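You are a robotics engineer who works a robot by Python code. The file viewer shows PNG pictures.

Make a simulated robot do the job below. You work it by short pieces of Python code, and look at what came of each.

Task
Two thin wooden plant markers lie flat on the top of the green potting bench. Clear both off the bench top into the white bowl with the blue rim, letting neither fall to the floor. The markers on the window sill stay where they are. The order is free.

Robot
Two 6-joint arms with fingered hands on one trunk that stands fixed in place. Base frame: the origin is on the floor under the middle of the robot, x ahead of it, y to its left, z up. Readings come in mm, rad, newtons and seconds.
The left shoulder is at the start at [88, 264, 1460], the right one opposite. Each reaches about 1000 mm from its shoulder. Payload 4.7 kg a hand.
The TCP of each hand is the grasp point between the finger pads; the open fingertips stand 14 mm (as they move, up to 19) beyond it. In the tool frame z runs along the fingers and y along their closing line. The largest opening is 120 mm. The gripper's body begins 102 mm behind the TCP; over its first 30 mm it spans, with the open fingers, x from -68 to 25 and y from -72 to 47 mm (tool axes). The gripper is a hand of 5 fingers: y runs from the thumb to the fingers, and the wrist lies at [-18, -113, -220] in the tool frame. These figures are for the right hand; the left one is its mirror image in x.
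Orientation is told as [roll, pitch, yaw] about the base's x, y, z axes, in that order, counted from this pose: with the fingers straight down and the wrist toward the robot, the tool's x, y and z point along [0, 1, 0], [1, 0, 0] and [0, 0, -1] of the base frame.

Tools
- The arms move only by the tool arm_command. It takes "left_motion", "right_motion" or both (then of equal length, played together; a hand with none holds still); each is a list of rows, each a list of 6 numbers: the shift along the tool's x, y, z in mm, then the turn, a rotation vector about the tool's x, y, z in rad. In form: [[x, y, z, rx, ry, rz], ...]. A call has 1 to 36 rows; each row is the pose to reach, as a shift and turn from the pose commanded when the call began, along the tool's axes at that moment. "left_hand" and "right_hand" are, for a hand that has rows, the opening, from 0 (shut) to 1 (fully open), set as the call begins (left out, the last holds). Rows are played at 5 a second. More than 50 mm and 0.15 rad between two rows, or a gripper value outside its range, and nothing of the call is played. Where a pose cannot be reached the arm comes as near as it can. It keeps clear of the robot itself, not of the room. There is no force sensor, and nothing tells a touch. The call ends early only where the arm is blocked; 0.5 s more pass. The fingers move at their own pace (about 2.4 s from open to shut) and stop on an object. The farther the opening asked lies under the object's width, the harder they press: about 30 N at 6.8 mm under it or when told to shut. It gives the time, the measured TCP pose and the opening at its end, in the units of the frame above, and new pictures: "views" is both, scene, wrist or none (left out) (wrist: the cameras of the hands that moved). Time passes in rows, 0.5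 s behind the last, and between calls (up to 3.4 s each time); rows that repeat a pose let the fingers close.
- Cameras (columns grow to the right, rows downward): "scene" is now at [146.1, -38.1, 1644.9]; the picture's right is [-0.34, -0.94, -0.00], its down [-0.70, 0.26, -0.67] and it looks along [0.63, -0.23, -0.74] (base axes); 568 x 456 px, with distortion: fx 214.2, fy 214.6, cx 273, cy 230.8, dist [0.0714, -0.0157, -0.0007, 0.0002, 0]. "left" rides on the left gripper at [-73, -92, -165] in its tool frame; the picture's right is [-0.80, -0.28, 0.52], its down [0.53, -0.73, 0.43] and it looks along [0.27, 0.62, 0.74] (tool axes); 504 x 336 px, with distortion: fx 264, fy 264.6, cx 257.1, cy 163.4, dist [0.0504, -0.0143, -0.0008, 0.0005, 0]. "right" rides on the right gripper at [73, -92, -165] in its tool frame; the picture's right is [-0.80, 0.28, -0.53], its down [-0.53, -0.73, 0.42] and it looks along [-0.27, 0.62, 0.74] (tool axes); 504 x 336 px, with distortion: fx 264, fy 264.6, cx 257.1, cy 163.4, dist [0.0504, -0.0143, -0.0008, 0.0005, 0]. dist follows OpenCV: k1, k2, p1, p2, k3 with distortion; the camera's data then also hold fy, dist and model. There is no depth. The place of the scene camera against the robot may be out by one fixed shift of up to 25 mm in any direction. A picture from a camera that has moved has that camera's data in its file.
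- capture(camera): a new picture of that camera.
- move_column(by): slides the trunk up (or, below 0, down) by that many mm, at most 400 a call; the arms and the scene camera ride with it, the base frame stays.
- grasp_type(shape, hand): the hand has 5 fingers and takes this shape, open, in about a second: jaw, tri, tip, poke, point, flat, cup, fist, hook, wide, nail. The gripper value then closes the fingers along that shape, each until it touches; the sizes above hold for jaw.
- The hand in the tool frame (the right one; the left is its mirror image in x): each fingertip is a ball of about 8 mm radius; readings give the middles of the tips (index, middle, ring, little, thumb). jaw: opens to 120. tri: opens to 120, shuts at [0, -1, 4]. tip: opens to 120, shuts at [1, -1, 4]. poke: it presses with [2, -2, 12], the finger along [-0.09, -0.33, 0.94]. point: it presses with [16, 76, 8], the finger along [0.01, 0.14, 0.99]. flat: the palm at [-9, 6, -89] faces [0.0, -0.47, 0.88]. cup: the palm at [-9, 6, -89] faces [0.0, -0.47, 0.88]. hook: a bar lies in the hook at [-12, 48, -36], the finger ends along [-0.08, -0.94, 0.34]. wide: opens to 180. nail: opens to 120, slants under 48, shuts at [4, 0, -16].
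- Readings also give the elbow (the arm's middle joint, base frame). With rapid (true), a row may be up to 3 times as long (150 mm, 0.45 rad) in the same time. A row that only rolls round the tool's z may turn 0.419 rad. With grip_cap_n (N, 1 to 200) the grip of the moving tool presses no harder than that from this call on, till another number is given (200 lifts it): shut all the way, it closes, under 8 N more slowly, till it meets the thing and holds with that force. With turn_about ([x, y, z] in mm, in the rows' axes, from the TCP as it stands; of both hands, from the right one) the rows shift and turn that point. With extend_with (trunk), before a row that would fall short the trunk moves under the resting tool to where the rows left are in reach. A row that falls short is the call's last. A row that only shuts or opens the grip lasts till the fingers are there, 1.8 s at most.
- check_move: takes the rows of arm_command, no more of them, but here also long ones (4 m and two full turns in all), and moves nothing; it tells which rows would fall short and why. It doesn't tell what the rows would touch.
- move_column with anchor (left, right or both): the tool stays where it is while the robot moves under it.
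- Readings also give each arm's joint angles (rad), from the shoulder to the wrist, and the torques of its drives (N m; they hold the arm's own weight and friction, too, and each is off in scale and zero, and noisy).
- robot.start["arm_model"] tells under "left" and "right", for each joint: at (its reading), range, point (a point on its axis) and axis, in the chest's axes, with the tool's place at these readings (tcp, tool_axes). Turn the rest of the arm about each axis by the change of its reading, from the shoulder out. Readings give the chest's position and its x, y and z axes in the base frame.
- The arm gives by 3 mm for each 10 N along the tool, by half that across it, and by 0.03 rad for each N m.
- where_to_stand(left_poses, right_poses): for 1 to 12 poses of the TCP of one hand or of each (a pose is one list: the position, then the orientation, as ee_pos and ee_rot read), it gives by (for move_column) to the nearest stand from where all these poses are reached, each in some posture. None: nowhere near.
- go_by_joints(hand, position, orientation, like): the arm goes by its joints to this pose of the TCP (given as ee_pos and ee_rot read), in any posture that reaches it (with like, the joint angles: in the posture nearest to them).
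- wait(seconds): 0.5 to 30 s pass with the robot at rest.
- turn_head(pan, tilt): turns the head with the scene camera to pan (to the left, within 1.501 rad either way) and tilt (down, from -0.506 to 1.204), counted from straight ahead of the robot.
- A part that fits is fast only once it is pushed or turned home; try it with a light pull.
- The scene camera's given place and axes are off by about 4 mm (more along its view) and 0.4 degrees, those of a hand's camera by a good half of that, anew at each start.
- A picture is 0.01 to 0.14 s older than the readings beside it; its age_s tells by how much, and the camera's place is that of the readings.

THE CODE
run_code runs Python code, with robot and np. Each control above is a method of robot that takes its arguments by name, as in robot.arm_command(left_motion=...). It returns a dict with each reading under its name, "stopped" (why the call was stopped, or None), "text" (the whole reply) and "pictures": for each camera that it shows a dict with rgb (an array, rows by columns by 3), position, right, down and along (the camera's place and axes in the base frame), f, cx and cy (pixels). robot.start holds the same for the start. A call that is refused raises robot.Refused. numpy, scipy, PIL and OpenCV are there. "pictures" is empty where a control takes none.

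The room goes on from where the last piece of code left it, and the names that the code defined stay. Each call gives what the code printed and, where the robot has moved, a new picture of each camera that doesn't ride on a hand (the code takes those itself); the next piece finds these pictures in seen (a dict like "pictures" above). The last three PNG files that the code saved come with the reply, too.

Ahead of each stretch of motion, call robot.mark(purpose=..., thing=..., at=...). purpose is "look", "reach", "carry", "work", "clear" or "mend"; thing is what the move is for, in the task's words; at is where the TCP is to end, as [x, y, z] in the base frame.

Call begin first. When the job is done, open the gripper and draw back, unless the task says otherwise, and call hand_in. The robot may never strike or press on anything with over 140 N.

Request:
begin()

```text
The code runs in /workdir/runs/start0.
clock: 0.0
left_ee_pos: [708.7, -9.0, 1239.3]
left_ee_rot: [0.001, 0.002, 0.001]
left_finger_gap: 119.4
left_shape: jaw
left_fingertips: [[-7.3, 67.9, 3.7], [12.6, 68.1, 5.4], [33.0, 68.7, -0.2], [51.0, 67.2, -21.5], [-0.6, -68.4, 2.9]]
left_joint angles: [0.929, -0.288, 0.0, 1.655, -0.349, -1.899, 0.218]
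left_joint torques: [23.36, -0.7, -1.5, 6.41, -0.19, 1.19, -0.1]
left_elbow: [392.1, 93.8, 1211.1]
right_ee_pos: [381.4, -588.7, 1076.1]
right_ee_rot: [0.001, 0.002, 0.0]
right_finger_gap: 119.7
right_shape: jaw
right_fingertips: [[6.5, 67.9, 4.1], [-12.9, 67.7, 5.0], [-33.2, 68.8, -0.2], [-51.3, 67.3, -22.6], [-0.1, -68.4, 2.5]]
right_joint angles: [-0.728, 1.688, 0.0, 2.135, 0.546, -0.412, 1.107]
right_joint torques: [4.84, 15.47, 1.4, 1.17, -0.65, 0.57, 0.22]
right_elbow: [26.2, -691.5, 1503.5]
trunk travel left (down, up): [-928.0, 12.0]
chest position: [3.3, -4.6, 1455.6]
chest axes: [[1.0, 0.0, -0.0032], [0.0, 1.0, 0.0029], [0.0032, -0.0029, 1.0]]
head pan, tilt: [-0.351, 0.831]
at 0 s; pictures: scene
```

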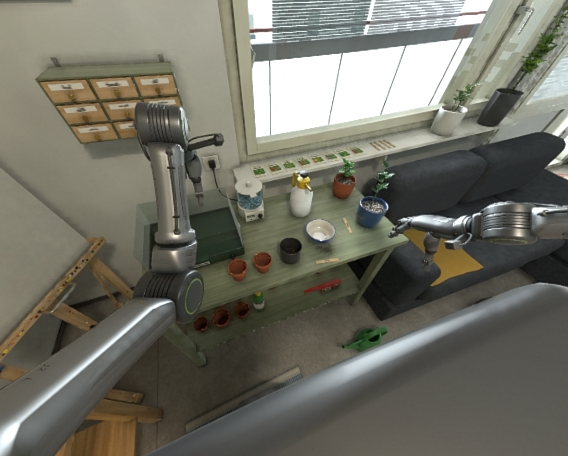

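```python
import numpy as np, cv2
from PIL import Image
print(robot.start.keys())
p=robot.start['pictures']['scene']
print({k:v for k,v in p.items() if k!='rgb'})
print(robot.start['arm_model'])
def save(p,name,box=None,s=3):
    im=Image.fromarray(p['rgb'])
    if box: im=im.crop(box)
    im=im.resize((int(im.width*s),int(im.height*s)),Image.BICUBIC); im.save(name)
save(p,'a.png',(220,140,430,310),5)
r=robot.capture(camera='right'); pr=r['pictures']['right']; save(pr,'b.png',s=2)
r=robot.capture(camera='left'); pl=r['pictures']['left']; save(pl,'c.png',s=2)
print({k:v for k,v in pr.items() if k!='rgb'})
print({k:v for k,v in pl.items() if k!='rgb'})
print(r['text'])
```

```text
dict_keys(['stopped', 'text', 'clock', 'left_ee_pos', 'left_ee_rot', 'left_finger_gap', 'left_shape', 'left_fingertips', 'left_joint angles', 'left_joint torques', 'left_elbow', 'right_ee_pos', 'right_ee_rot', 'right_finger_gap', 'right_shape', 'right_fingertips', 'right_joint angles', 'right_joint torques', 'right_elbow', 'trunk travel left (down, up)', 'chest position', 'chest axes', 'head pan, tilt', 'pictures', 'arm_model'])
{'position': array([ 146.1,  -38.1, 1644.9]), 'right': array([-0.3437, -0.9391, -0.0017]), 'down': array([-0.6952,  0.2556, -0.6718]), 'along': array([ 0.6313, -0.2298, -0.7407]), 'f': 214.2, 'cx': 273.0, 'cy': 230.8, 'fy': 214.6, 'dist': array([ 0.0714, -0.0157, -0.0007,  0.0002,  0.    ]), 'model': 'radial', 'age_s': 0.047}
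{'left': {'at': [0.92834, -0.28833, 0.0, 1.65405, -0.34941, -1.89979, 0.21904], 'range': [[-1.15192, 2.96706], [-0.40143, 2.56563], [0.0, 0.0], [0.03491, 2.51327], [-2.86234, 2.86234], [-2.00713, 2.00713], [-3.00197, 3.00197]], 'point': [[65.4, 195.5, -4.0], [83.3, 268.4, 4.4], [168.9, 219.2, -77.2], [387.9, 96.6, -242.7], [467.3, 62.5, -175.9], [586.8, 17.8, 5.4], [620.1, 17.6, -38.3]], 'axis': [[0.0009, -0.9562, -0.2927], [0.5967, -0.2344, 0.7675], [0.0, 0.0, 0.0], [-0.4446, -0.8928, 0.073], [-0.539, 0.2015, -0.8178], [-0.1727, -0.9768, -0.1269], [-0.606, 0.0038, 0.7954]], 'slides': [False, False, False, False, False, False, False], 'tcp': [701.4, -1.1, -214.2], 'tool_axes': [[-0.0001, 1.0, -0.0049], [1.0, 0.0001, 0.0053], [0.0053, -0.0049, -1.0]]}, 'right': {'at': [-0.7271, 1.68861, 0.0, 2.13419, 0.54611, -0.41207, 1.10636], 'range': [[-1.15192, 2.96706], [-0.40143, 2.56563], [0.0, 0.0], [0.03491, 2.51327], [-2.86234, 2.86234], [-2.00713, 2.00713], [-3.00197, 3.00197]], 'point': [[65.4, -187.0, -2.9], [50.6, -260.9, 2.7], [35.1, -386.3, 23.6], [23.2, -685.4, 52.1], [105.7, -678.5, -19.2], [260.4, -599.7, -157.1], [293.7, -599.9, -200.8]], 'axis': [[-0.0009, -0.9545, 0.2983], [-0.7491, 0.1983, 0.632], [0.0, 0.0, 0.0], [0.6513, 0.0462, 0.7574], [0.698, 0.3553, -0.6218], [0.7112, -0.4455, 0.5438], [0.606, -0.0036, -0.7955]], 'slides': [False, False, False, False, False, False, False], 'tcp': [375.0, -582.9, -376.9], 'tool_axes': [[0.0, 1.0, -0.0045], [1.0, 0.0001, 0.0052], [0.0052, -0.0045, -1.0]]}}
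{'position': array([ 290.8, -517.1, 1243.1]), 'right': array([ 0.2795, -0.8054,  0.5228]), 'down': array([-0.7333, -0.5305, -0.4252]), 'along': array([ 0.6197, -0.2645, -0.7389]), 'f': 264.0, 'cx': 257.1, 'cy': 163.4, 'fy': 264.6, 'dist': array([ 0.0504, -0.0143, -0.0008,  0.0005,  0.    ]), 'model': 'radial', 'age_s': 0.045}
{'position': array([ 617.5,  -81.2, 1406.7]), 'right': array([-0.2788, -0.803 , -0.5267]), 'down': array([-0.7328,  0.5323, -0.4238]), 'along': array([ 0.6207,  0.2677, -0.7369]), 'f': 264.0, 'cx': 257.1, 'cy': 163.4, 'fy': 264.6, 'dist': array([ 0.0504, -0.0143, -0.0008,  0.0005,  0.    ]), 'model': 'radial', 'age_s': 0.049}
taken
at 0 s; pictures: a.png, b.png, c.png
```

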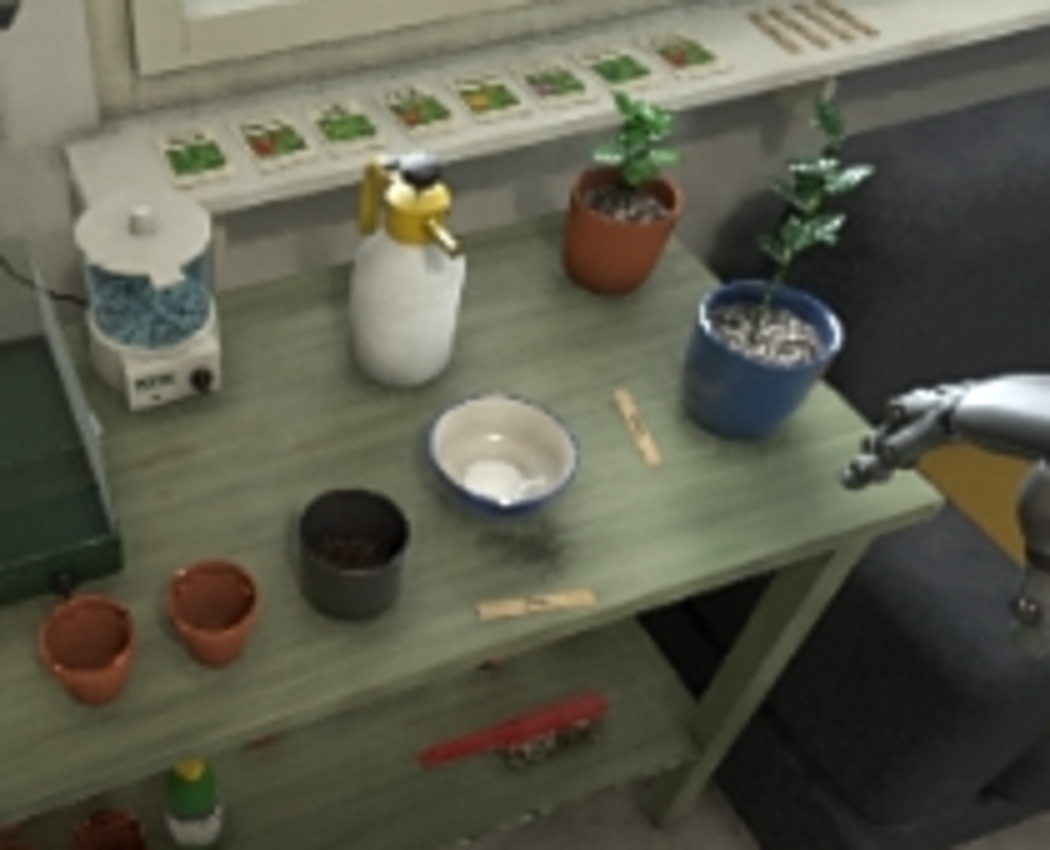

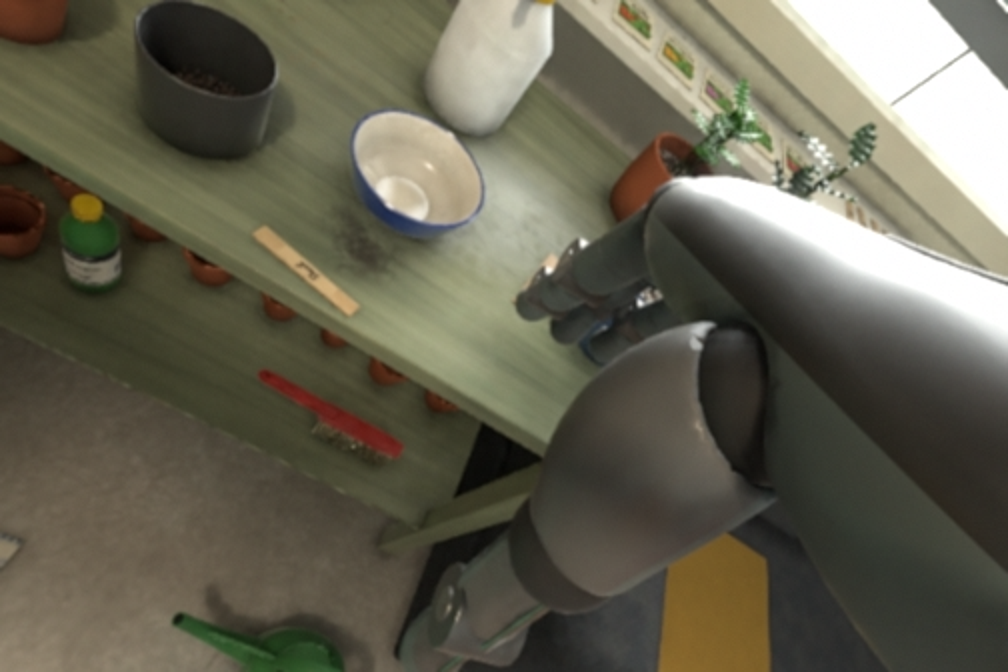

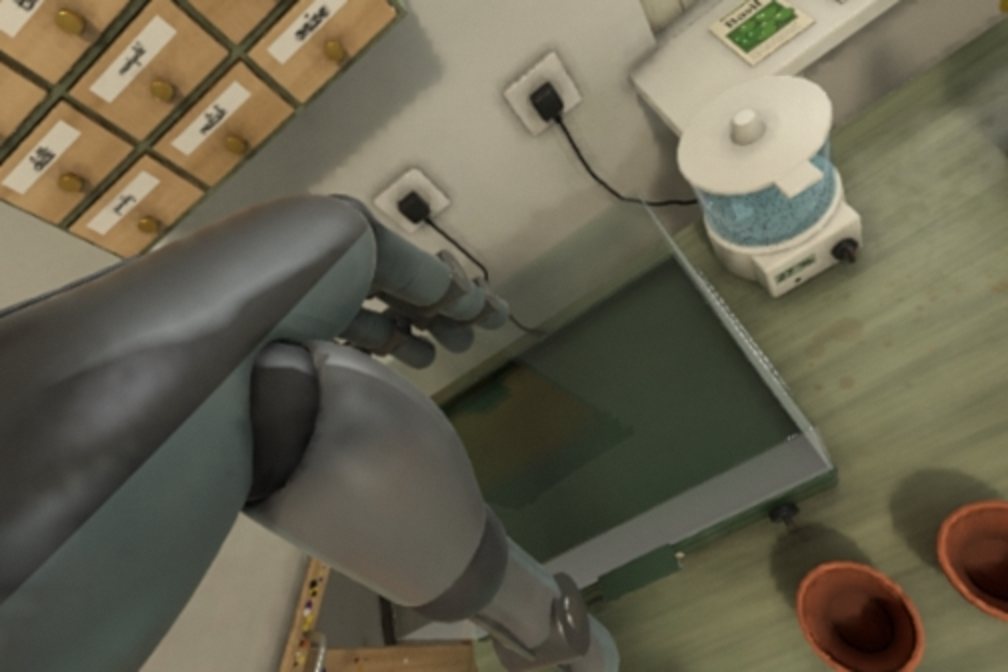

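```python
def ray(p,uv):
    K=np.array([[p['f'],0,p['cx']],[0,p.get('fy',p['f']),p['cy']],[0,0,1]])
    x=cv2.undistortPoints(np.array([[uv]],float),K,np.array(p['dist']))[0,0]
    d=x[0]*p['right']+x[1]*p['down']+p['along']
    return np.array(p['position'],float),d/np.linalg.norm(d)
def proj(p,P):
    P=np.atleast_2d(np.array(P,float))-p['position']
    c=np.stack([P@p['right'],P@p['down'],P@p['along']],1)
    K=np.array([[p['f'],0,p['cx']],[0,p.get('fy',p['f']),p['cy']],[0,0,1]])
    return cv2.projectPoints(c,np.zeros(3),np.zeros(3),K,np.array(p['dist']))[0][:,0]
def tri(obs):
    A=np.zeros((3,3));b=np.zeros(3);rs=[]
    for p,uv in obs:
        o,d=ray(p,uv);M=np.eye(3)-np.outer(d,d);A+=M;b+=M@o;rs.append((o,M))
    X=np.linalg.solve(A,b)
    return X,[round(float(np.linalg.norm(M@(X-o))),1) for o,M in rs]
def onz(p,uv,z):
    o,d=ray(p,uv);return o+d*(z-o[2])/d[2]
np.set_printoptions(precision=1,suppress=True)
ps=p
def S(x,y): return (220+(x+.5)/5-.5,140+(y+.5)/5-.5)
def H(x,y): return ((x+.5)/2-.5,(y+.5)/2-.5)
print(tri([(ps,S(478,611)),(pr,H(258,232))]))
print(tri([(ps,S(595,597)),(pr,H(355,310))]))
print('bowl bottom',tri([(ps,S(493,481)),(pr,H(402,199))]))
print('bowl rim ctr',tri([(ps,S(503,450)),(pr,H(417,168))]))
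save(ps,'a.png',(300,205,380,275),12)
save(pr,'b.png',(110,40,310,190),5)
```

```text
(array([ 599.9, -413. ,  803.2]), [10.8, 10.8])
(array([ 576.9, -520.8,  807.7]), [8.7, 8.7])
bowl bottom (array([ 737.7, -499.6,  803.8]), [10.2, 10.2])
bowl rim ctr (array([ 731.5, -497.1,  859.1]), [9.6, 9.6])
at 0 s; pictures: a.png, b.png
```

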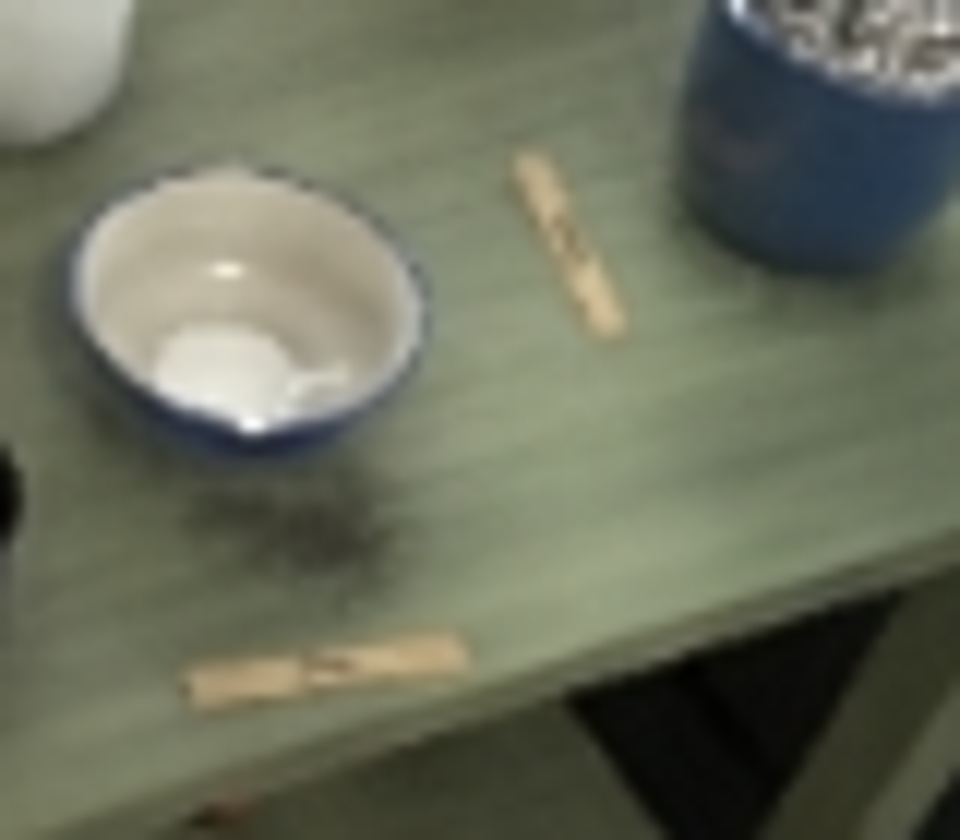

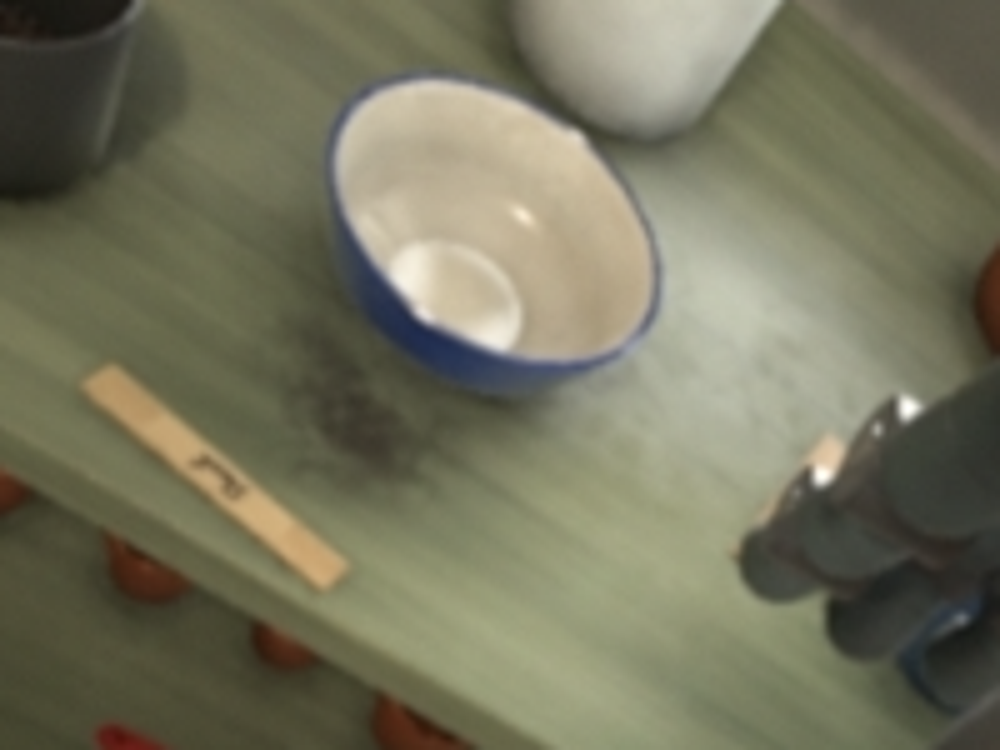

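```python
def avg(cam,n=4):
    L=[robot.capture(camera=cam)['pictures'][cam] for _ in range(n)]
    q=dict(L[-1]); q['rgb']=np.mean([l['rgb'].astype(float) for l in L],0).round().astype(np.uint8); return q
ps=avg('scene');pr=avg('right');pl=avg('left')
save(ps,'a.png',(190,140,350,320),6)
save(pl,'b.png',(240,0,504,336),3.5)
save(pr,'c.png',(0,0,320,336),3.5)
```

```text
at 0 s; pictures: a.png, b.png, c.png
```

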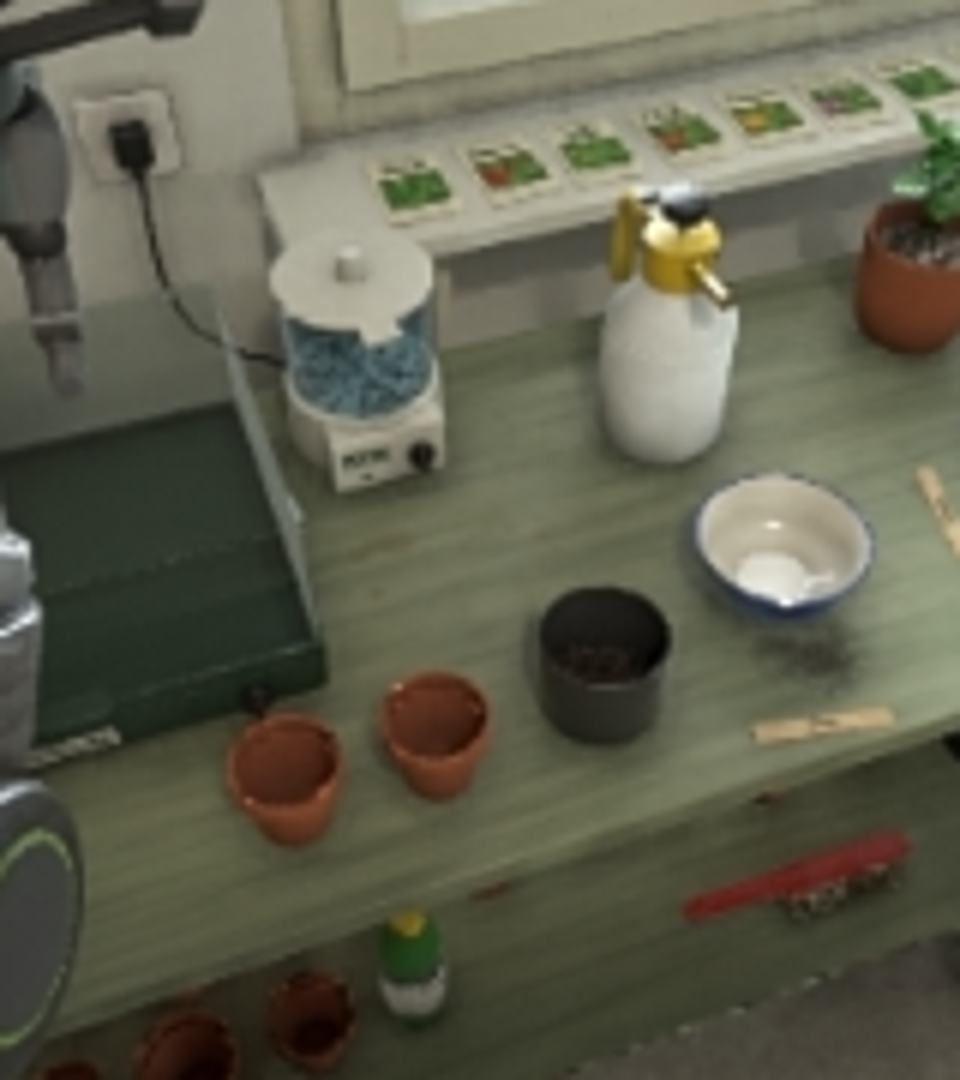

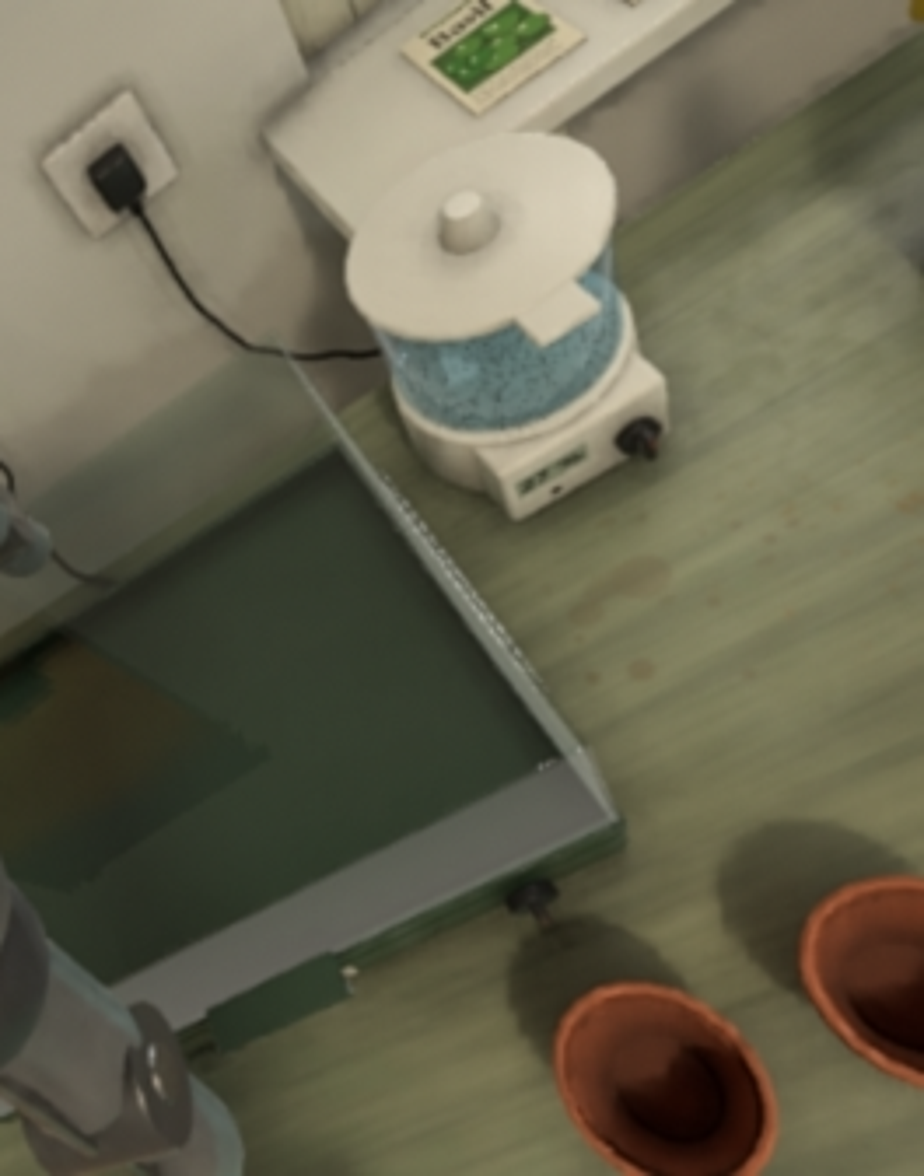

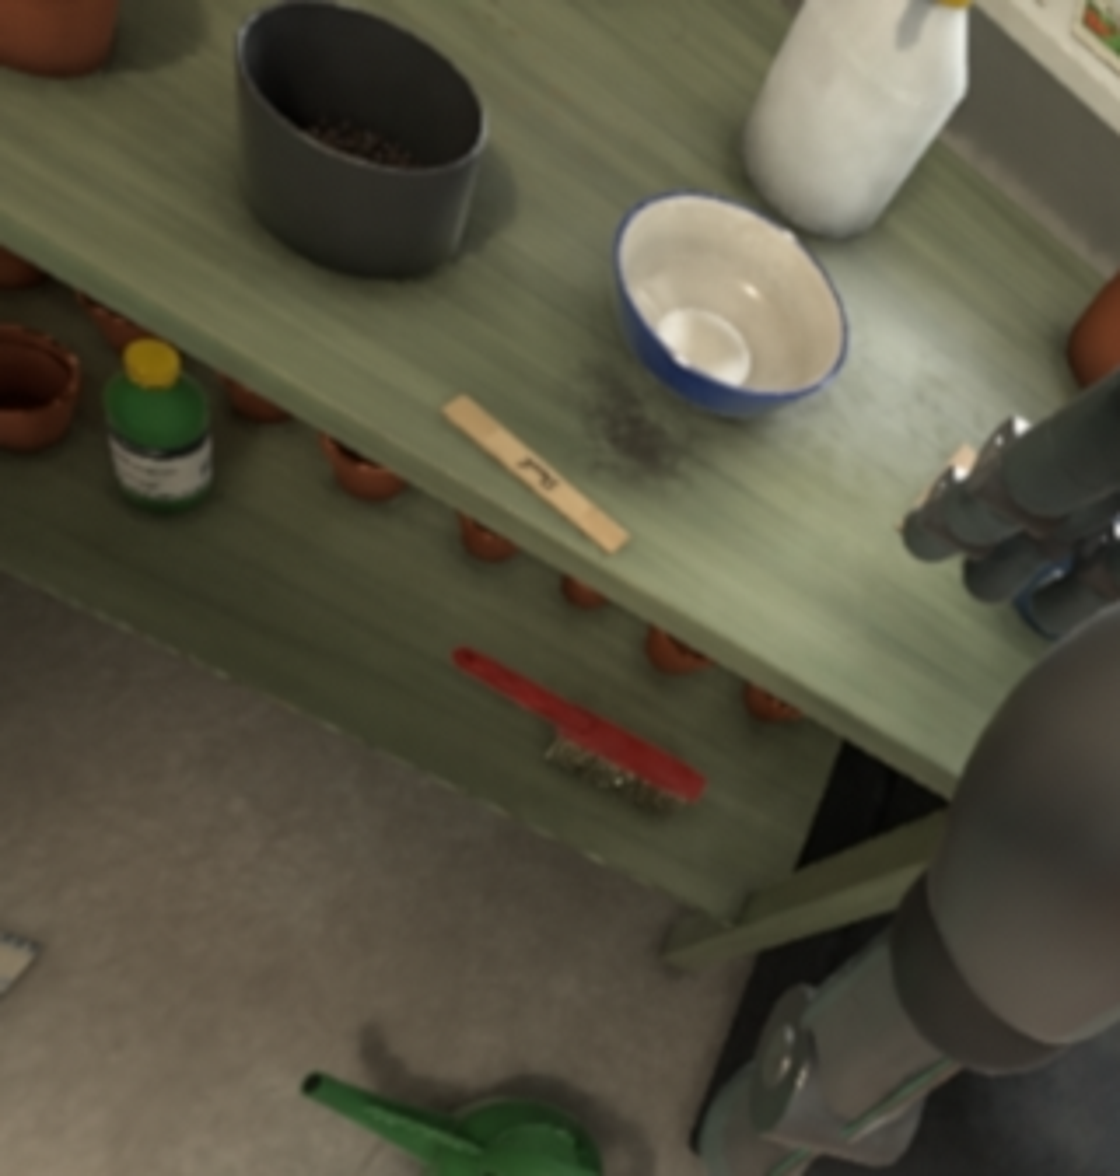

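```python
from scipy.optimize import least_squares
from scipy.spatial.transform import Rotation as Rot
def C(x0,y0,s): return lambda x,y:(x0+(x+.5)/s-.5,y0+(y+.5)/s-.5)
cs,cl,cr=C(190,140,6),C(240,0,3.5),C(0,0,3.5)
cams={'s':ps,'l':pl,'r':pr}
pts={
's1':{'s':cs(75,98),'l':cl(41,163)},'s2':{'s':cs(168,90),'l':cl(129,91)},'s3':{'s':cs(93,182),'l':cl(96,238)},'s4':{'s':cs(182,168),'l':cl(177,172)},
'sill':{'s':cs(258,177),'l':cl(264,134)},'lid':{'s':cs(348,254),'l':cl(462,206)},'appl':{'s':cs(338,491),'l':cl(517,520)},
'knob':{'s':cs(422,456),'l':cl(640,437)},'tab':{'s':cs(366,345),'l':cl(541,347)},'tab2':{'s':cs(402,335),'l':cl(601,306)},
'pk':{'s':cs(256,699),'l':cl(532,897)},'b1':{'s':cs(385,225),'l':cl(477,113)},'b2':{'s':cs(463,211),'l':cl(584,38)},'tray':{'s':cs(327,682),'l':cl(625,846)},
'A1':{'s':cs(753,733),'r':cr(453,403)},'A2':{'s':cs(894,715),'r':cr(620,543)},'brush':{'s':cs(686,910),'r':cr(456,655)},
'bowlb':{'s':cs(772,577),'r':cr(704,349)},
}
def adj(p,d):
    q=dict(p);R=Rot.from_rotvec(d[3:6]).as_matrix()
    q['position']=p['position']+d[:3]
    for k in('right','down','along'): q[k]=R@p[k]
    return q
names=list(pts)
X0=np.array([tri([(cams[c],uv) for c,uv in pts[n].items()])[0] for n in names])
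def res(v):
    cc={c:adj(cams[c],v[6*i:6*i+6]) for i,c in enumerate('slr')}
    X=v[18:].reshape(-1,3);r=[]
    for n,x in zip(names,X):
        for c,uv in pts[n].items(): r+=list((proj(cc[c],x)[0]-uv)/0.5)
    r+=list(v[0:3]/14)+list(v[3:6]/0.005)+list(v[6:9]/2)+list(v[9:12]/0.004)+list(v[12:15]/2)+list(v[15:18]/0.004)
    z=[X[names.index(n)][2] for n in('A1','A2','appl')]
    r+=[(z[0]-z[1])/0.5,(z[0]-z[2]-2)/3]
    return np.array(r)
sol=least_squares(res,np.r_[np.zeros(18),X0.ravel()],x_scale='jac')
v=sol.x
print(v[:18].reshape(3,6)*[1,1,1,1000,1000,1000]); print(sol.cost)
cov=np.linalg.inv(sol.jac.T@sol.jac); sd=np.sqrt(np.diag(cov))
print(sd[:6])
for i,n in enumerate(names): print(n,v[18+3*i:21+3*i],sd[18+3*i:21+3*i])
ps2=adj(ps,v[:6])
# overlay fingertips
def Rof(rpy): return Rot.from_euler('xyz',rpy).as_matrix()@np.array([[0,1,0],[1,0,0],[0,0,-1.]]).T
st=robot.start
im=cv2.resize(ps['rgb'],None,fx=6,fy=6,interpolation=cv2.INTER_CUBIC)
for h in('left','right'):
    R=Rof(st[h+'_ee_rot']);T=np.array(st[h+'_ee_pos'])+np.array(st[h+'_fingertips'])@R.T
    for q,col in((ps,(255,0,0)),(ps2,(0,255,0))):
        for u in proj(q,T): cv2.circle(im,tuple(((u+.5)*6-.5).astype(int)),4,col,-1)
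Image.fromarray(im[190*6:290*6,370*6:470*6]).save('a.png');Image.fromarray(im[130*6:230*6,150*6:250*6]).save('b.png')
```

```text
[[-15.2   3.9  -7.6  -2.4   4.8   1.7]
 [  0.6  -0.5   0.    0.5  -1.3  -0.2]
 [ -0.3   0.4   0.1   1.   -1.1   0.3]]
7.633648335745517
[5.2 5.2 5.5 0.  0.  0. ]
s1 [1244.5  -47.3 1051.5] [44.2  4.  24.6]
s2 [1298.  -126.7 1019.5] [88.   6.8 49.3]
s3 [1299.3  -44.9  937.4] [37.5  4.1 24.8]
s4 [1309.8 -127.9  931. ] [47.2  4.7 31.2]
sill [1331.3 -204.1  892.6] [43.   7.7 29.5]
lid [1018.3 -224.9 1002.8] [12.1  4.9 11.3]
appl [ 946.3 -177.1  804.3] [5.2 2.9 6.2]
knob [ 936.2 -254.6  835.1] [ 7.4  4.2 10.3]
tab [ 929.7 -210.4  977.1] [7.8 3.8 9.3]
tab2 [ 929.8 -241.4  979.1] [7.6 4.3 9. ]
pk [735.1 -56.7 824.1] [3.8 3.  8. ]
b1 [1138.  -291.2  943. ] [17.1  7.  14.1]
b2 [1154.1 -370.1  926.8] [15.7  8.2 12.8]
tray [ 741.5 -111.4  811.5] [3.9 2.9 8.2]
A1 [ 588.3 -411.3  805.5] [4.3 2.6 5.9]
A2 [ 567.7 -518.   805.5] [4.1 2.8 5.9]
brush [ 671.2 -450.   322.7] [ 7.2  4.  16.5]
bowlb [ 721.3 -496.2  807.4] [6.6 3.  7. ]
at 0 s; pictures: a.png, b.png
```

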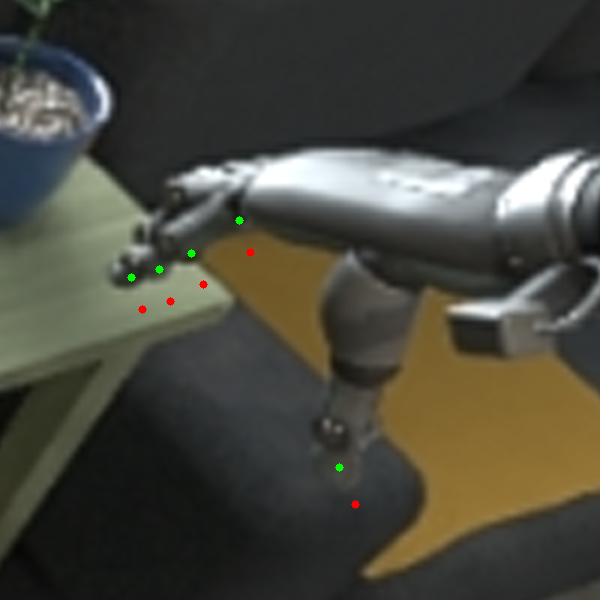

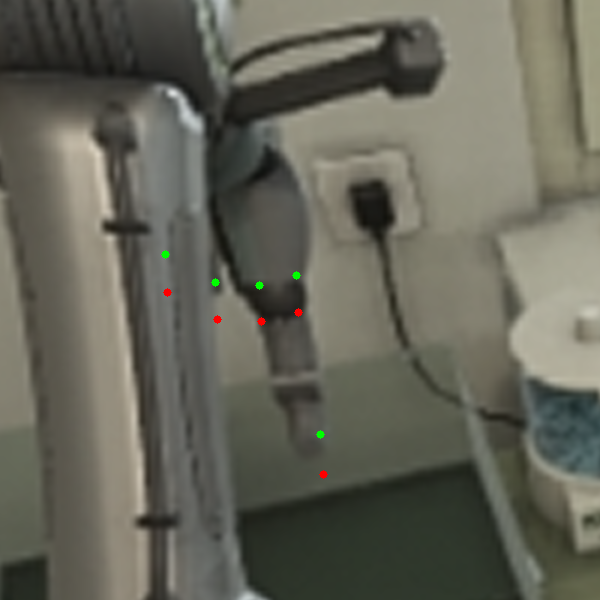

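```python
def tips(st,h): 
    return np.array(st[h+'_ee_pos'])+np.array(st[h+'_fingertips'])@Rof(st[h+'_ee_rot']).T
known=[(tips(st,'right')[0],C(370,190,6)(124,270)),(tips(st,'right')[4],C(370,190,6)(336,470)),(tips(st,'left')[4],C(150,130,6)(308,438))]
def res2(v):
    q=adj(ps,v[:6])
    return np.r_[res(v),np.concatenate([(proj(q,P)[0]-uv)/0.8 for P,uv in known])]
sol=least_squares(res2,v,x_scale='jac');v=sol.x
print(v[:18].reshape(3,6)*[1,1,1,1000,1000,1000]); print(sol.cost)
cov=np.linalg.inv(sol.jac.T@sol.jac); sd=np.sqrt(np.diag(cov))
for i,n in enumerate(names):
    if n in('A1','A2','appl','bowlb','tray'): print(n,v[18+3*i:21+3*i],sd[18+3*i:21+3*i])
ps2=adj(ps,v[:6]);pr2=adj(pr,v[12:18])
Z=v[18+3*names.index('A1')+2]
def ortho(p,z,x0=480,x1=1100,y0=-950,y1=-250,s=1.4):
    xs=np.arange(x1,x0,-1/s);ys=np.arange(y1,y0,-1/s)
    Xg,Yg=np.meshgrid(xs,ys,indexing='ij')
    uv=proj(p,np.stack([Xg.ravel(),Yg.ravel(),np.full(Xg.size,z)],1)).reshape(*Xg.shape,2).astype(np.float32)
    im=cv2.remap(p['rgb'],uv[...,0],uv[...,1],cv2.INTER_CUBIC)
    step=50 if s<3 else 10
    ov=im.copy()
    for x in range(int(np.ceil(x0/step)*step),int(x1),step):
        r=int(round((x1-x)*s));cv2.line(ov,(0,r),(im.shape[1],r),(255,255,255),1);cv2.putText(im,str(x),(0,r-2),0,.4,(255,255,0),1)
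    for y in range(int(np.ceil(y0/step)*step),int(y1),step):
        c=int(round((y1-y)*s));cv2.line(ov,(c,0),(c,im.shape[0]),(255,255,255),1);cv2.putText(im,str(y),(c+1,12),0,.4,(255,255,0),1)
    return cv2.addWeighted(im,.8,ov,.2,0)
Image.fromarray(ortho(ps2,Z)).save('a.png');Image.fromarray(ortho(pr2,Z)).save('b.png')
save(ps,'c.png',(320,140,420,260),9)
```

```text
[[-15.5  -2.1  -8.2   1.1   4.3   1.6]
 [  0.4  -1.8   0.1  -1.7  -0.6  -1.8]
 [ -0.4   0.3   0.    0.8  -0.8   0.2]]
10.228829537776129
appl [ 944.2 -179.8  806.8] [4.7 2.3 5.6]
tray [ 740.8 -114.2  812. ] [3.6 2.1 7.1]
A1 [ 586.  -412.3  808.2] [3.3 2.2 5.2]
A2 [ 565.5 -518.3  808.2] [3.2 2.7 5.2]
bowlb [ 718.  -496.7  810.3] [5.7 2.8 6.5]
at 0 s; pictures: a.png, b.png, c.png
```

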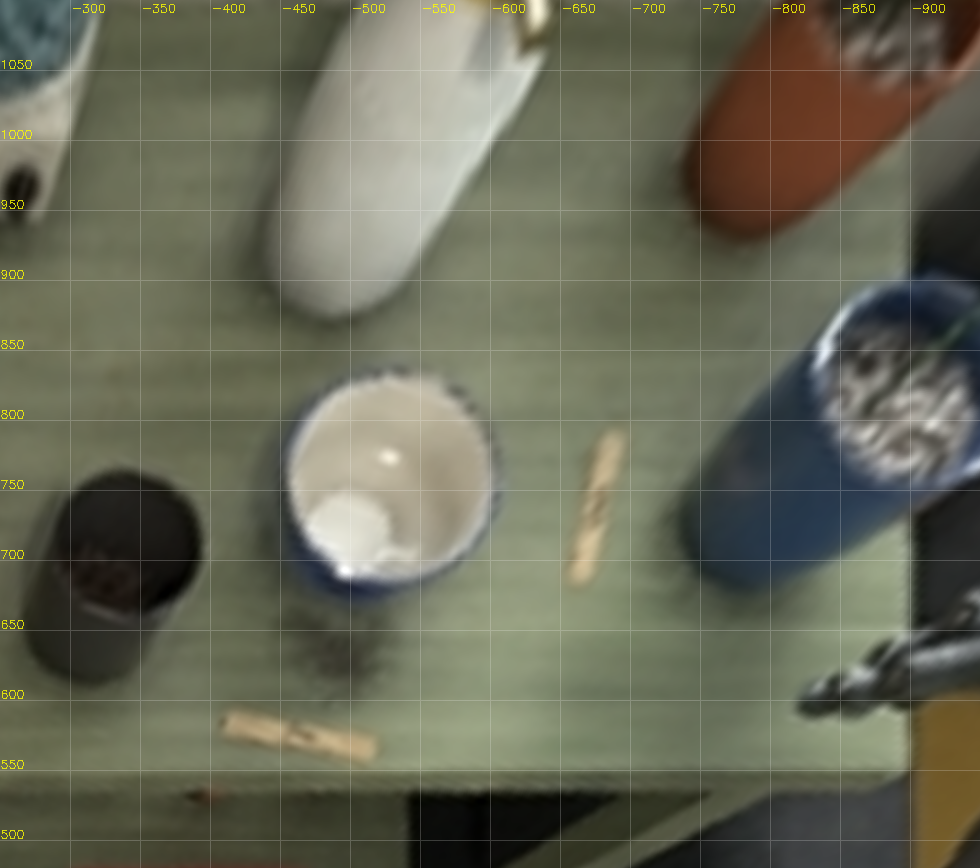

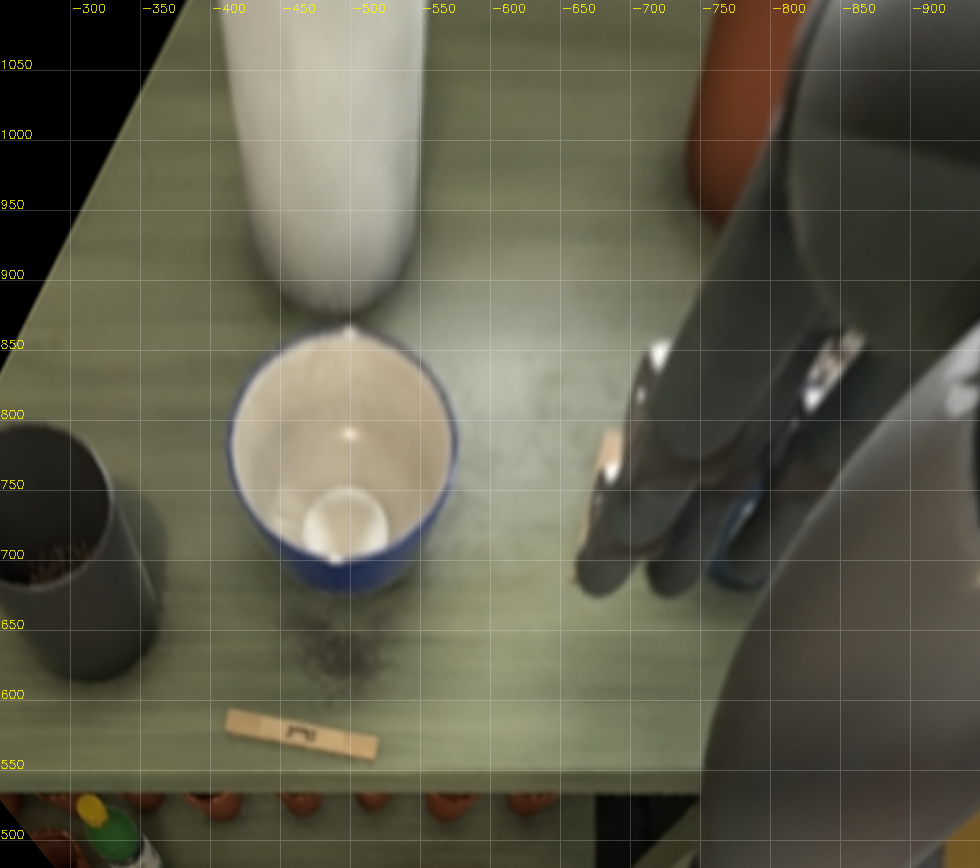

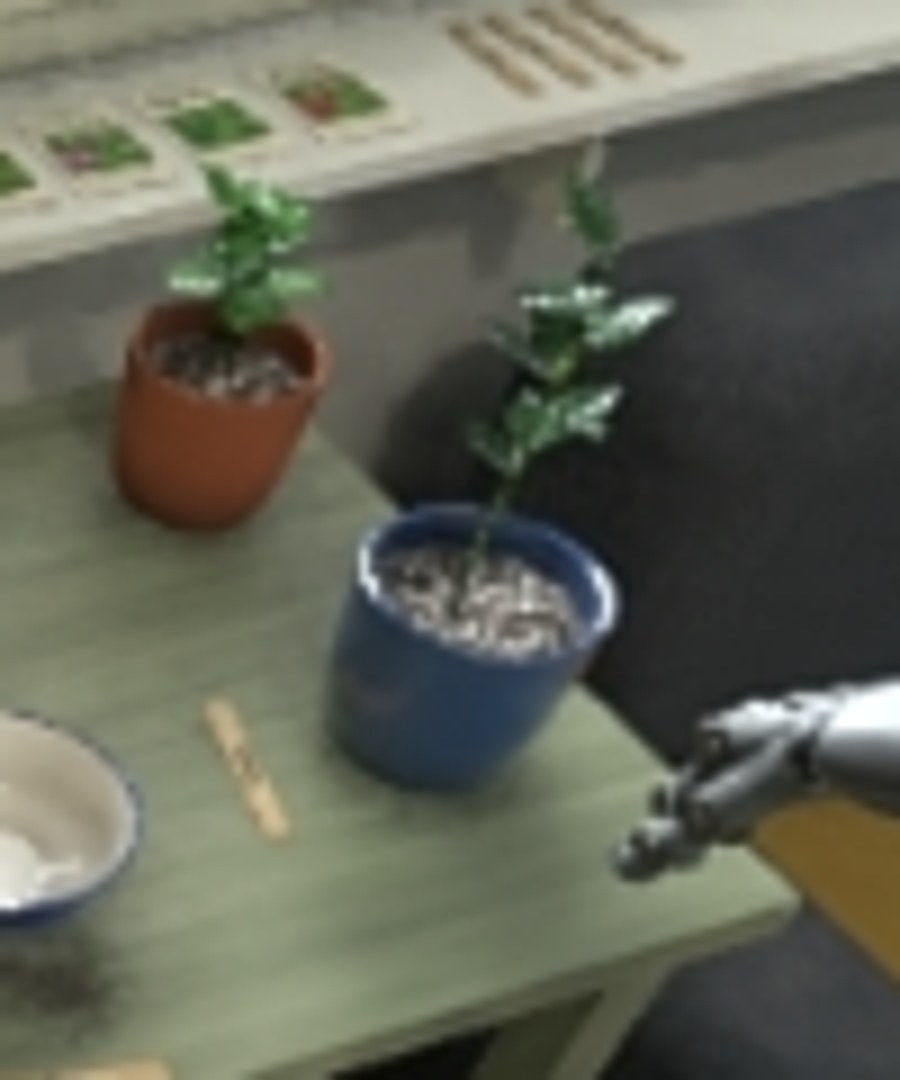

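```python
d2r=np.pi/180
poses={'A':[576,-465,795,0,0,-11*d2r],'bowlA':[718,-497,860,0,0,-11*d2r],'B':[737,-677,795,0,0,-103*d2r],'Bup':[737,-677,900,0,0,-103*d2r],'bowlB':[718,-497,860,0,0,-103*d2r],'bowlB2':[718,-497,860,0,0,-60*d2r],'Balt':[737,-677,795,0,0,77*d2r],'Bnear':[708,-670,795,0,0,-103*d2r]}
for k,q in poses.items():
    print(k,robot.where_to_stand(right_poses=[q])['text'])
print(robot.where_to_stand(right_poses=[poses[k] for k in('A','bowlA','B','Bup','bowlB')])['text'])
c9=C(320,140,9)
rim=[c9(*u) for u in[(357,562),(375,528),(420,508),(480,507),(540,523),(595,560),(619,605),(600,640),(550,662),(490,661),(430,641),(380,605)]]
def circ(P):
    A=np.c_[2*P[:,:2],np.ones(len(P))];s=np.linalg.lstsq(A,(P[:,:2]**2).sum(1),rcond=None)[0];return s[:2],np.sqrt(s[2]+s[:2]@s[:2])
for h in(100,110,120,130,140):
    print(h,circ(np.array([onz(ps2,u,807+h) for u in rim])))
base=[c9(*u) for u in[(327,715),(345,750),(385,778),(430,789),(470,781),(495,762)]]
print('base',circ(np.array([onz(ps2,u,807) for u in base])))
```

```text
A by: -100.0
bowlA by: -300.0
B by: None
Bup by: None
bowlB by: -200.0
bowlB2 by: -300.0
Balt by: None
Bnear by: None
by: None
100 (array([ 742.8, -804. ]), np.float64(67.35772933427843))
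110 (array([ 734.4, -793.6]), np.float64(66.43460354495892))
120 (array([ 726.1, -783.1]), np.float64(65.51147775563831))
130 (array([ 717.7, -772.6]), np.float64(64.58835196631658))
140 (array([ 709.3, -762.2]), np.float64(63.66522617699551))
base (array([ 730.7, -785. ]), np.float64(47.83570383853083))
at 0 s; pictures: scene
```

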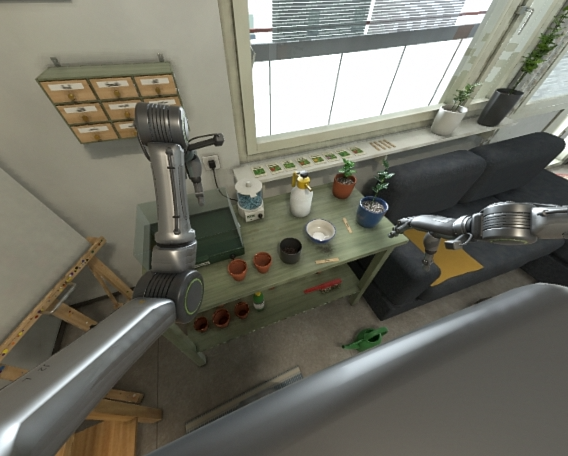

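```python
AM=robot.start['arm_model']
ch0=np.array(st['chest position']);chR=np.array(st['chest axes']).T
def fk(q,h='right',dz=0,full=False):
    m=AM[h];R=np.eye(3);t=np.zeros(3);P=[]
    for i in range(7):
        pt=np.array(m['point'][i]);P.append(R@pt+t)
        if i==2: continue
        a=np.array(m['axis'][i]);a=a/np.linalg.norm(a)
        Ri=Rot.from_rotvec(a*(q[i]-m['at'][i])).as_matrix()
        t=R@(pt-Ri@pt)+t;R=R@Ri
    o=ch0+[0,0,dz]
    pos=chR@(R@np.array(m['tcp'])+t)+o;Rt=chR@R@np.array(m['tool_axes']).T
    if full: return pos,Rt,np.array(P)@chR.T+o
    return pos,Rt
print(fk(st['right_joint angles']))
idx=[0,1,3,4,5,6]
def ik(pos,R,dz=0,q0=None,h='right'):
    m=AM[h];rg=np.array(m['range'])[idx];q0=np.array(m['at'] if q0 is None else q0)
    def f(x):
        q=np.zeros(7);q[idx]=x;p_,R_=fk(q,h,dz)
        return np.r_[p_-pos,300*Rot.from_matrix(R_@R.T).as_rotvec()]
    s=least_squares(f,np.clip(q0[idx],rg[:,0]+1e-3,rg[:,1]-1e-3),bounds=(rg[:,0],rg[:,1]))
    q=np.zeros(7);q[idx]=s.x;return q,np.linalg.norm(s.fun)
np.set_printoptions(precision=2,suppress=True)
for k in('A','bowlA','B','Bnear','bowlB'):
    for dz in(0,-100,-200,-300,-400,-500):
        q,e=ik(np.array(poses[k][:3]),Rof(poses[k][3:]),dz)
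        print(k,dz,q,round(e,1),fk(q,dz=dz,full=True)[2][3].round())
```

```text
(array([ 376.5, -586. , 1075.5]), array([[ 0.,  1.,  0.],
       [ 1., -0., -0.],
       [-0.,  0., -1.]]))
A 0 [ 0.08  0.41  0.    1.42  0.29 -0.87  0.2 ] 0.0 [ 138. -436. 1064.]
A -100 [ 0.08  0.51  0.    1.7   0.33 -1.14  0.3 ] 0.0 [ 135. -473.  982.]
A -200 [ 0.13  0.64  0.    1.91  0.42 -1.37  0.42] 0.0 [ 154. -518.  915.]
A -300 [ 0.22  0.79  0.    2.05  0.57 -1.56  0.55] 0.0 [ 188. -566.  869.]
A -400 [ 0.36  0.96  0.    2.12  0.76 -1.69  0.68] 0.0 [ 226. -607.  841.]
A -500 [-0.53  2.57  0.    2.09  0.84 -0.24  1.85] 25.7 [ 223. -515. 1262.]
bowlA 0 [ 0.43  0.47  0.    1.07  0.39 -0.89  0.12] 0.0 [ 282. -446. 1123.]
bowlA -100 [ 0.43  0.56  0.    1.34  0.42 -1.15  0.21] 0.0 [ 278. -477. 1040.]
bowlA -200 [ 0.48  0.65  0.    1.51  0.48 -1.36  0.28] 0.0 [ 294. -507.  973.]
bowlA -300 [ 0.58  0.75  0.    1.61  0.57 -1.55  0.34] 0.0 [ 320. -533.  921.]
bowlA -400 [-0.73  2.57  0.    1.8   2.04  0.12  0.61] 117.5 [ 261. -525. 1327.]
bowlA -500 [-0.57  2.57  0.    1.74  2.84 -0.11 -0.17] 99.1 [ 231. -517. 1256.]
B 0 [ 0.81  0.48  0.    0.17 -0.26 -0.97  1.79] 79.2 [ 411. -418. 1228.]
B -100 [ 0.92  0.53  0.    0.17 -0.23 -1.12  1.69] 37.3 [ 436. -425. 1173.]
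B -200 [ 1.03  0.58  0.    0.17 -0.22 -1.27  1.6 ] 5.7 [ 457. -431. 1124.]
B -300 [ 0.95  0.65  0.    0.62 -0.16 -1.64  1.48] 0.0 [ 433. -464. 1007.]
B -400 [ 1.01  0.71  0.    0.77 -0.15 -1.83  1.38] 0.0 [ 437. -479.  940.]
B -500 [ 1.14  0.76  0.    0.77 -0.19 -1.94  1.29] 0.0 [ 451. -481.  896.]
Bnear 0 [ 0.8   0.48  0.    0.17 -0.26 -0.99  1.79] 58.1 [ 408. -418. 1223.]
Bnear -100 [ 0.91  0.53  0.    0.17 -0.23 -1.15  1.69] 15.6 [ 434. -426. 1168.]
Bnear -200 [ 0.82  0.59  0.    0.64 -0.15 -1.54  1.56] 0.0 [ 405. -459. 1051.]
Bnear -300 [ 0.82  0.67  0.    0.89 -0.11 -1.79  1.47] 0.0 [ 400. -484.  968.]
Bnear -400 [ 0.91  0.73  0.    0.99 -0.11 -1.96  1.39] 0.0 [ 412. -498.  909.]
Bnear -500 [ 1.08  0.78  0.    0.9  -0.15 -2.01  1.28] 13.9 [ 438. -496.  877.]
bowlB 0 [ 0.87  0.3   0.    0.33 -0.34 -1.36  1.87] 0.0 [ 433. -339. 1221.]
bowlB -100 [ 0.75  0.35  0.    0.89 -0.31 -1.76  1.7 ] 0.0 [ 399. -369. 1087.]
bowlB -200 [ 0.78  0.4   0.    1.11 -0.3  -2.    1.59] 0.0 [ 407. -388. 1005.]
bowlB -300 [ 0.94  0.45  0.    1.   -0.3  -2.01  1.51] 45.4 [ 446. -392.  966.]
bowlB -400 [ 1.23  0.5   0.    0.64 -0.33 -2.01  1.45] 75.0 [ 496. -374.  987.]
bowlB -500 [ 1.53  0.53  0.    0.29 -0.38 -2.01  1.41] 77.0 [ 507. -350. 1017.]
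at 0 s; pictures: none, as the robot has not moved
```

```python
cur={'pos':np.array(st['right_ee_pos']),'R':Rof(st['right_ee_rot'])}
def rel(pos,R,c=None):
    c=c or cur
    return list(c['R'].T@(np.array(pos)-c['pos']))+list(Rot.from_matrix(c['R'].T@R).as_rotvec())
for k in('A','bowlA','B','Bnear','bowlB'):
    r=robot.check_move(right_motion=[rel(poses[k][:3],Rof(poses[k][3:]))]);print(k,r['text'])
for P in([737,-677,795],[708,-670,795],[690,-666,795],[660,-660,795],[620,-640,795]):
    print(P,[robot.where_to_stand(right_poses=[P+[0,0,y*d2r]])['text'] for y in(-103,-90,-75,-60,-40,-20,0,40,77)])
```

```text
A every row is in reach
right fingertips at the last pose, as now bent (base frame): [[643.0, -471.0, 792.0], [640.0, -490.0, 791.0], [637.0, -510.0, 796.0], [631.0, -527.0, 818.0], [508.0, -451.0, 792.0]]
bowlA every row is in reach
right fingertips at the last pose, as now bent (base frame): [[785.0, -503.0, 857.0], [781.0, -522.0, 856.0], [779.0, -542.0, 861.0], [773.0, -559.0, 883.0], [649.0, -483.0, 858.0]]
B right hand would fall short: row 1 (row 1: the arm is stretched; short by 69.0 mm and 0.279 rad; the last pose is in reach with the trunk moved by -250.0 mm; with extend_with the robot looks for a place from which the rows are in reach)
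right fingertips at the last pose, as now bent (base frame): [[728.0, -744.0, 792.0], [708.0, -740.0, 791.0], [689.0, -736.0, 796.0], [672.0, -730.0, 818.0], [752.0, -609.0, 793.0]]
Bnear right hand would fall short: row 1 (row 1: the arm is stretched; short by 49.0 mm and 0.209 rad; the last pose is in reach with the trunk moved by -150.0 mm; with extend_with the robot looks for a place from which the rows are in reach)
right fingertips at the last pose, as now bent (base frame): [[699.0, -737.0, 792.0], [679.0, -733.0, 791.0], [660.0, -729.0, 796.0], [643.0, -723.0, 818.0], [723.0, -602.0, 793.0]]
bowlB every row is in reach
right fingertips at the last pose, as now bent (base frame): [[709.0, -564.0, 857.0], [689.0, -560.0, 856.0], [669.0, -556.0, 861.0], [652.0, -550.0, 883.0], [733.0, -429.0, 858.0]]
[737, -677, 795] ['by: None', 'by: None', 'by: -400.0', 'by: -400.0', 'by: -400.0', 'by: -400.0', 'by: -400.0', 'by: None', 'by: None']
[708, -670, 795] ['by: None', 'by: -400.0', 'by: -400.0', 'by: -400.0', 'by: -400.0', 'by: -400.0', 'by: -400.0', 'by: None', 'by: None']
[690, -666, 795] ['by: -300.0', 'by: -400.0', 'by: -400.0', 'by: -400.0', 'by: -400.0', 'by: -400.0', 'by: -400.0', 'by: None', 'by: None']
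[660, -660, 795] ['by: -300.0', 'by: -300.0', 'by: -400.0', 'by: -400.0', 'by: -400.0', 'by: -400.0', 'by: -400.0', 'by: -400.0', 'by: None']
[620, -640, 795] ['by: -200.0', 'by: -300.0', 'by: -300.0', 'by: -300.0', 'by: -300.0', 'by: -300.0', 'by: -400.0', 'by: -400.0', 'by: None']
at 0 s; pictures: scene
```

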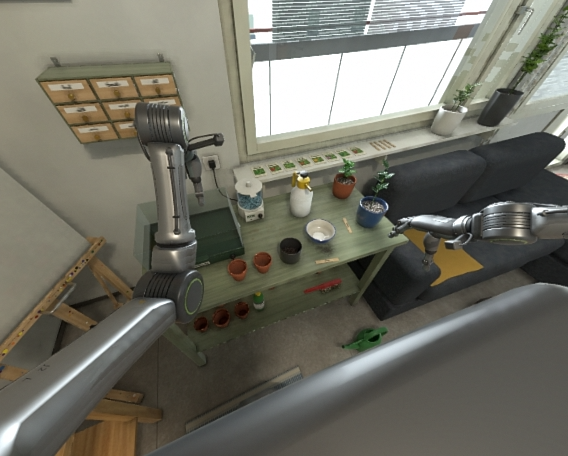

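```python
pl2=adj(pl,v[6:12])
print('cover back',tri([(ps2,cs(215,288)),(pl2,cl(283,345))]))
print('cover front',tri([(ps2,cs(300,517)),(pl2,cl(582,748))]))
print('tray top',tri([(ps2,cs(322,642)),(pl2,cl(620,818))]))
for z in(1000,1030,1060): print(z,onz(ps2,cs(724,298),z),onz(ps2,cs(683,205),z))
save(ps,'a.png',(120,170,270,290),7)
save(pl,'b.png',(200,80,450,320),4)
save(pr,'c.png',(230,0,504,200),4)
```

```text
cover back (array([1010.76, -114.09, 1000.78]), [0.7, 0.7])
cover front (array([ 737.96, -114.45, 1003.61]), [1.9, 1.9])
tray top (array([ 743.22, -117.51,  859.34]), [0.0, 0.0])
1000 [ 859.07 -495.24 1000.  ] [ 988.68 -520.3  1000.  ]
1030 [ 824.75 -473.8  1030.  ] [ 948.25 -497.68 1030.  ]
1060 [ 790.42 -452.35 1060.  ] [ 907.82 -475.05 1060.  ]
at 0 s; pictures: a.png, b.png, c.png
```

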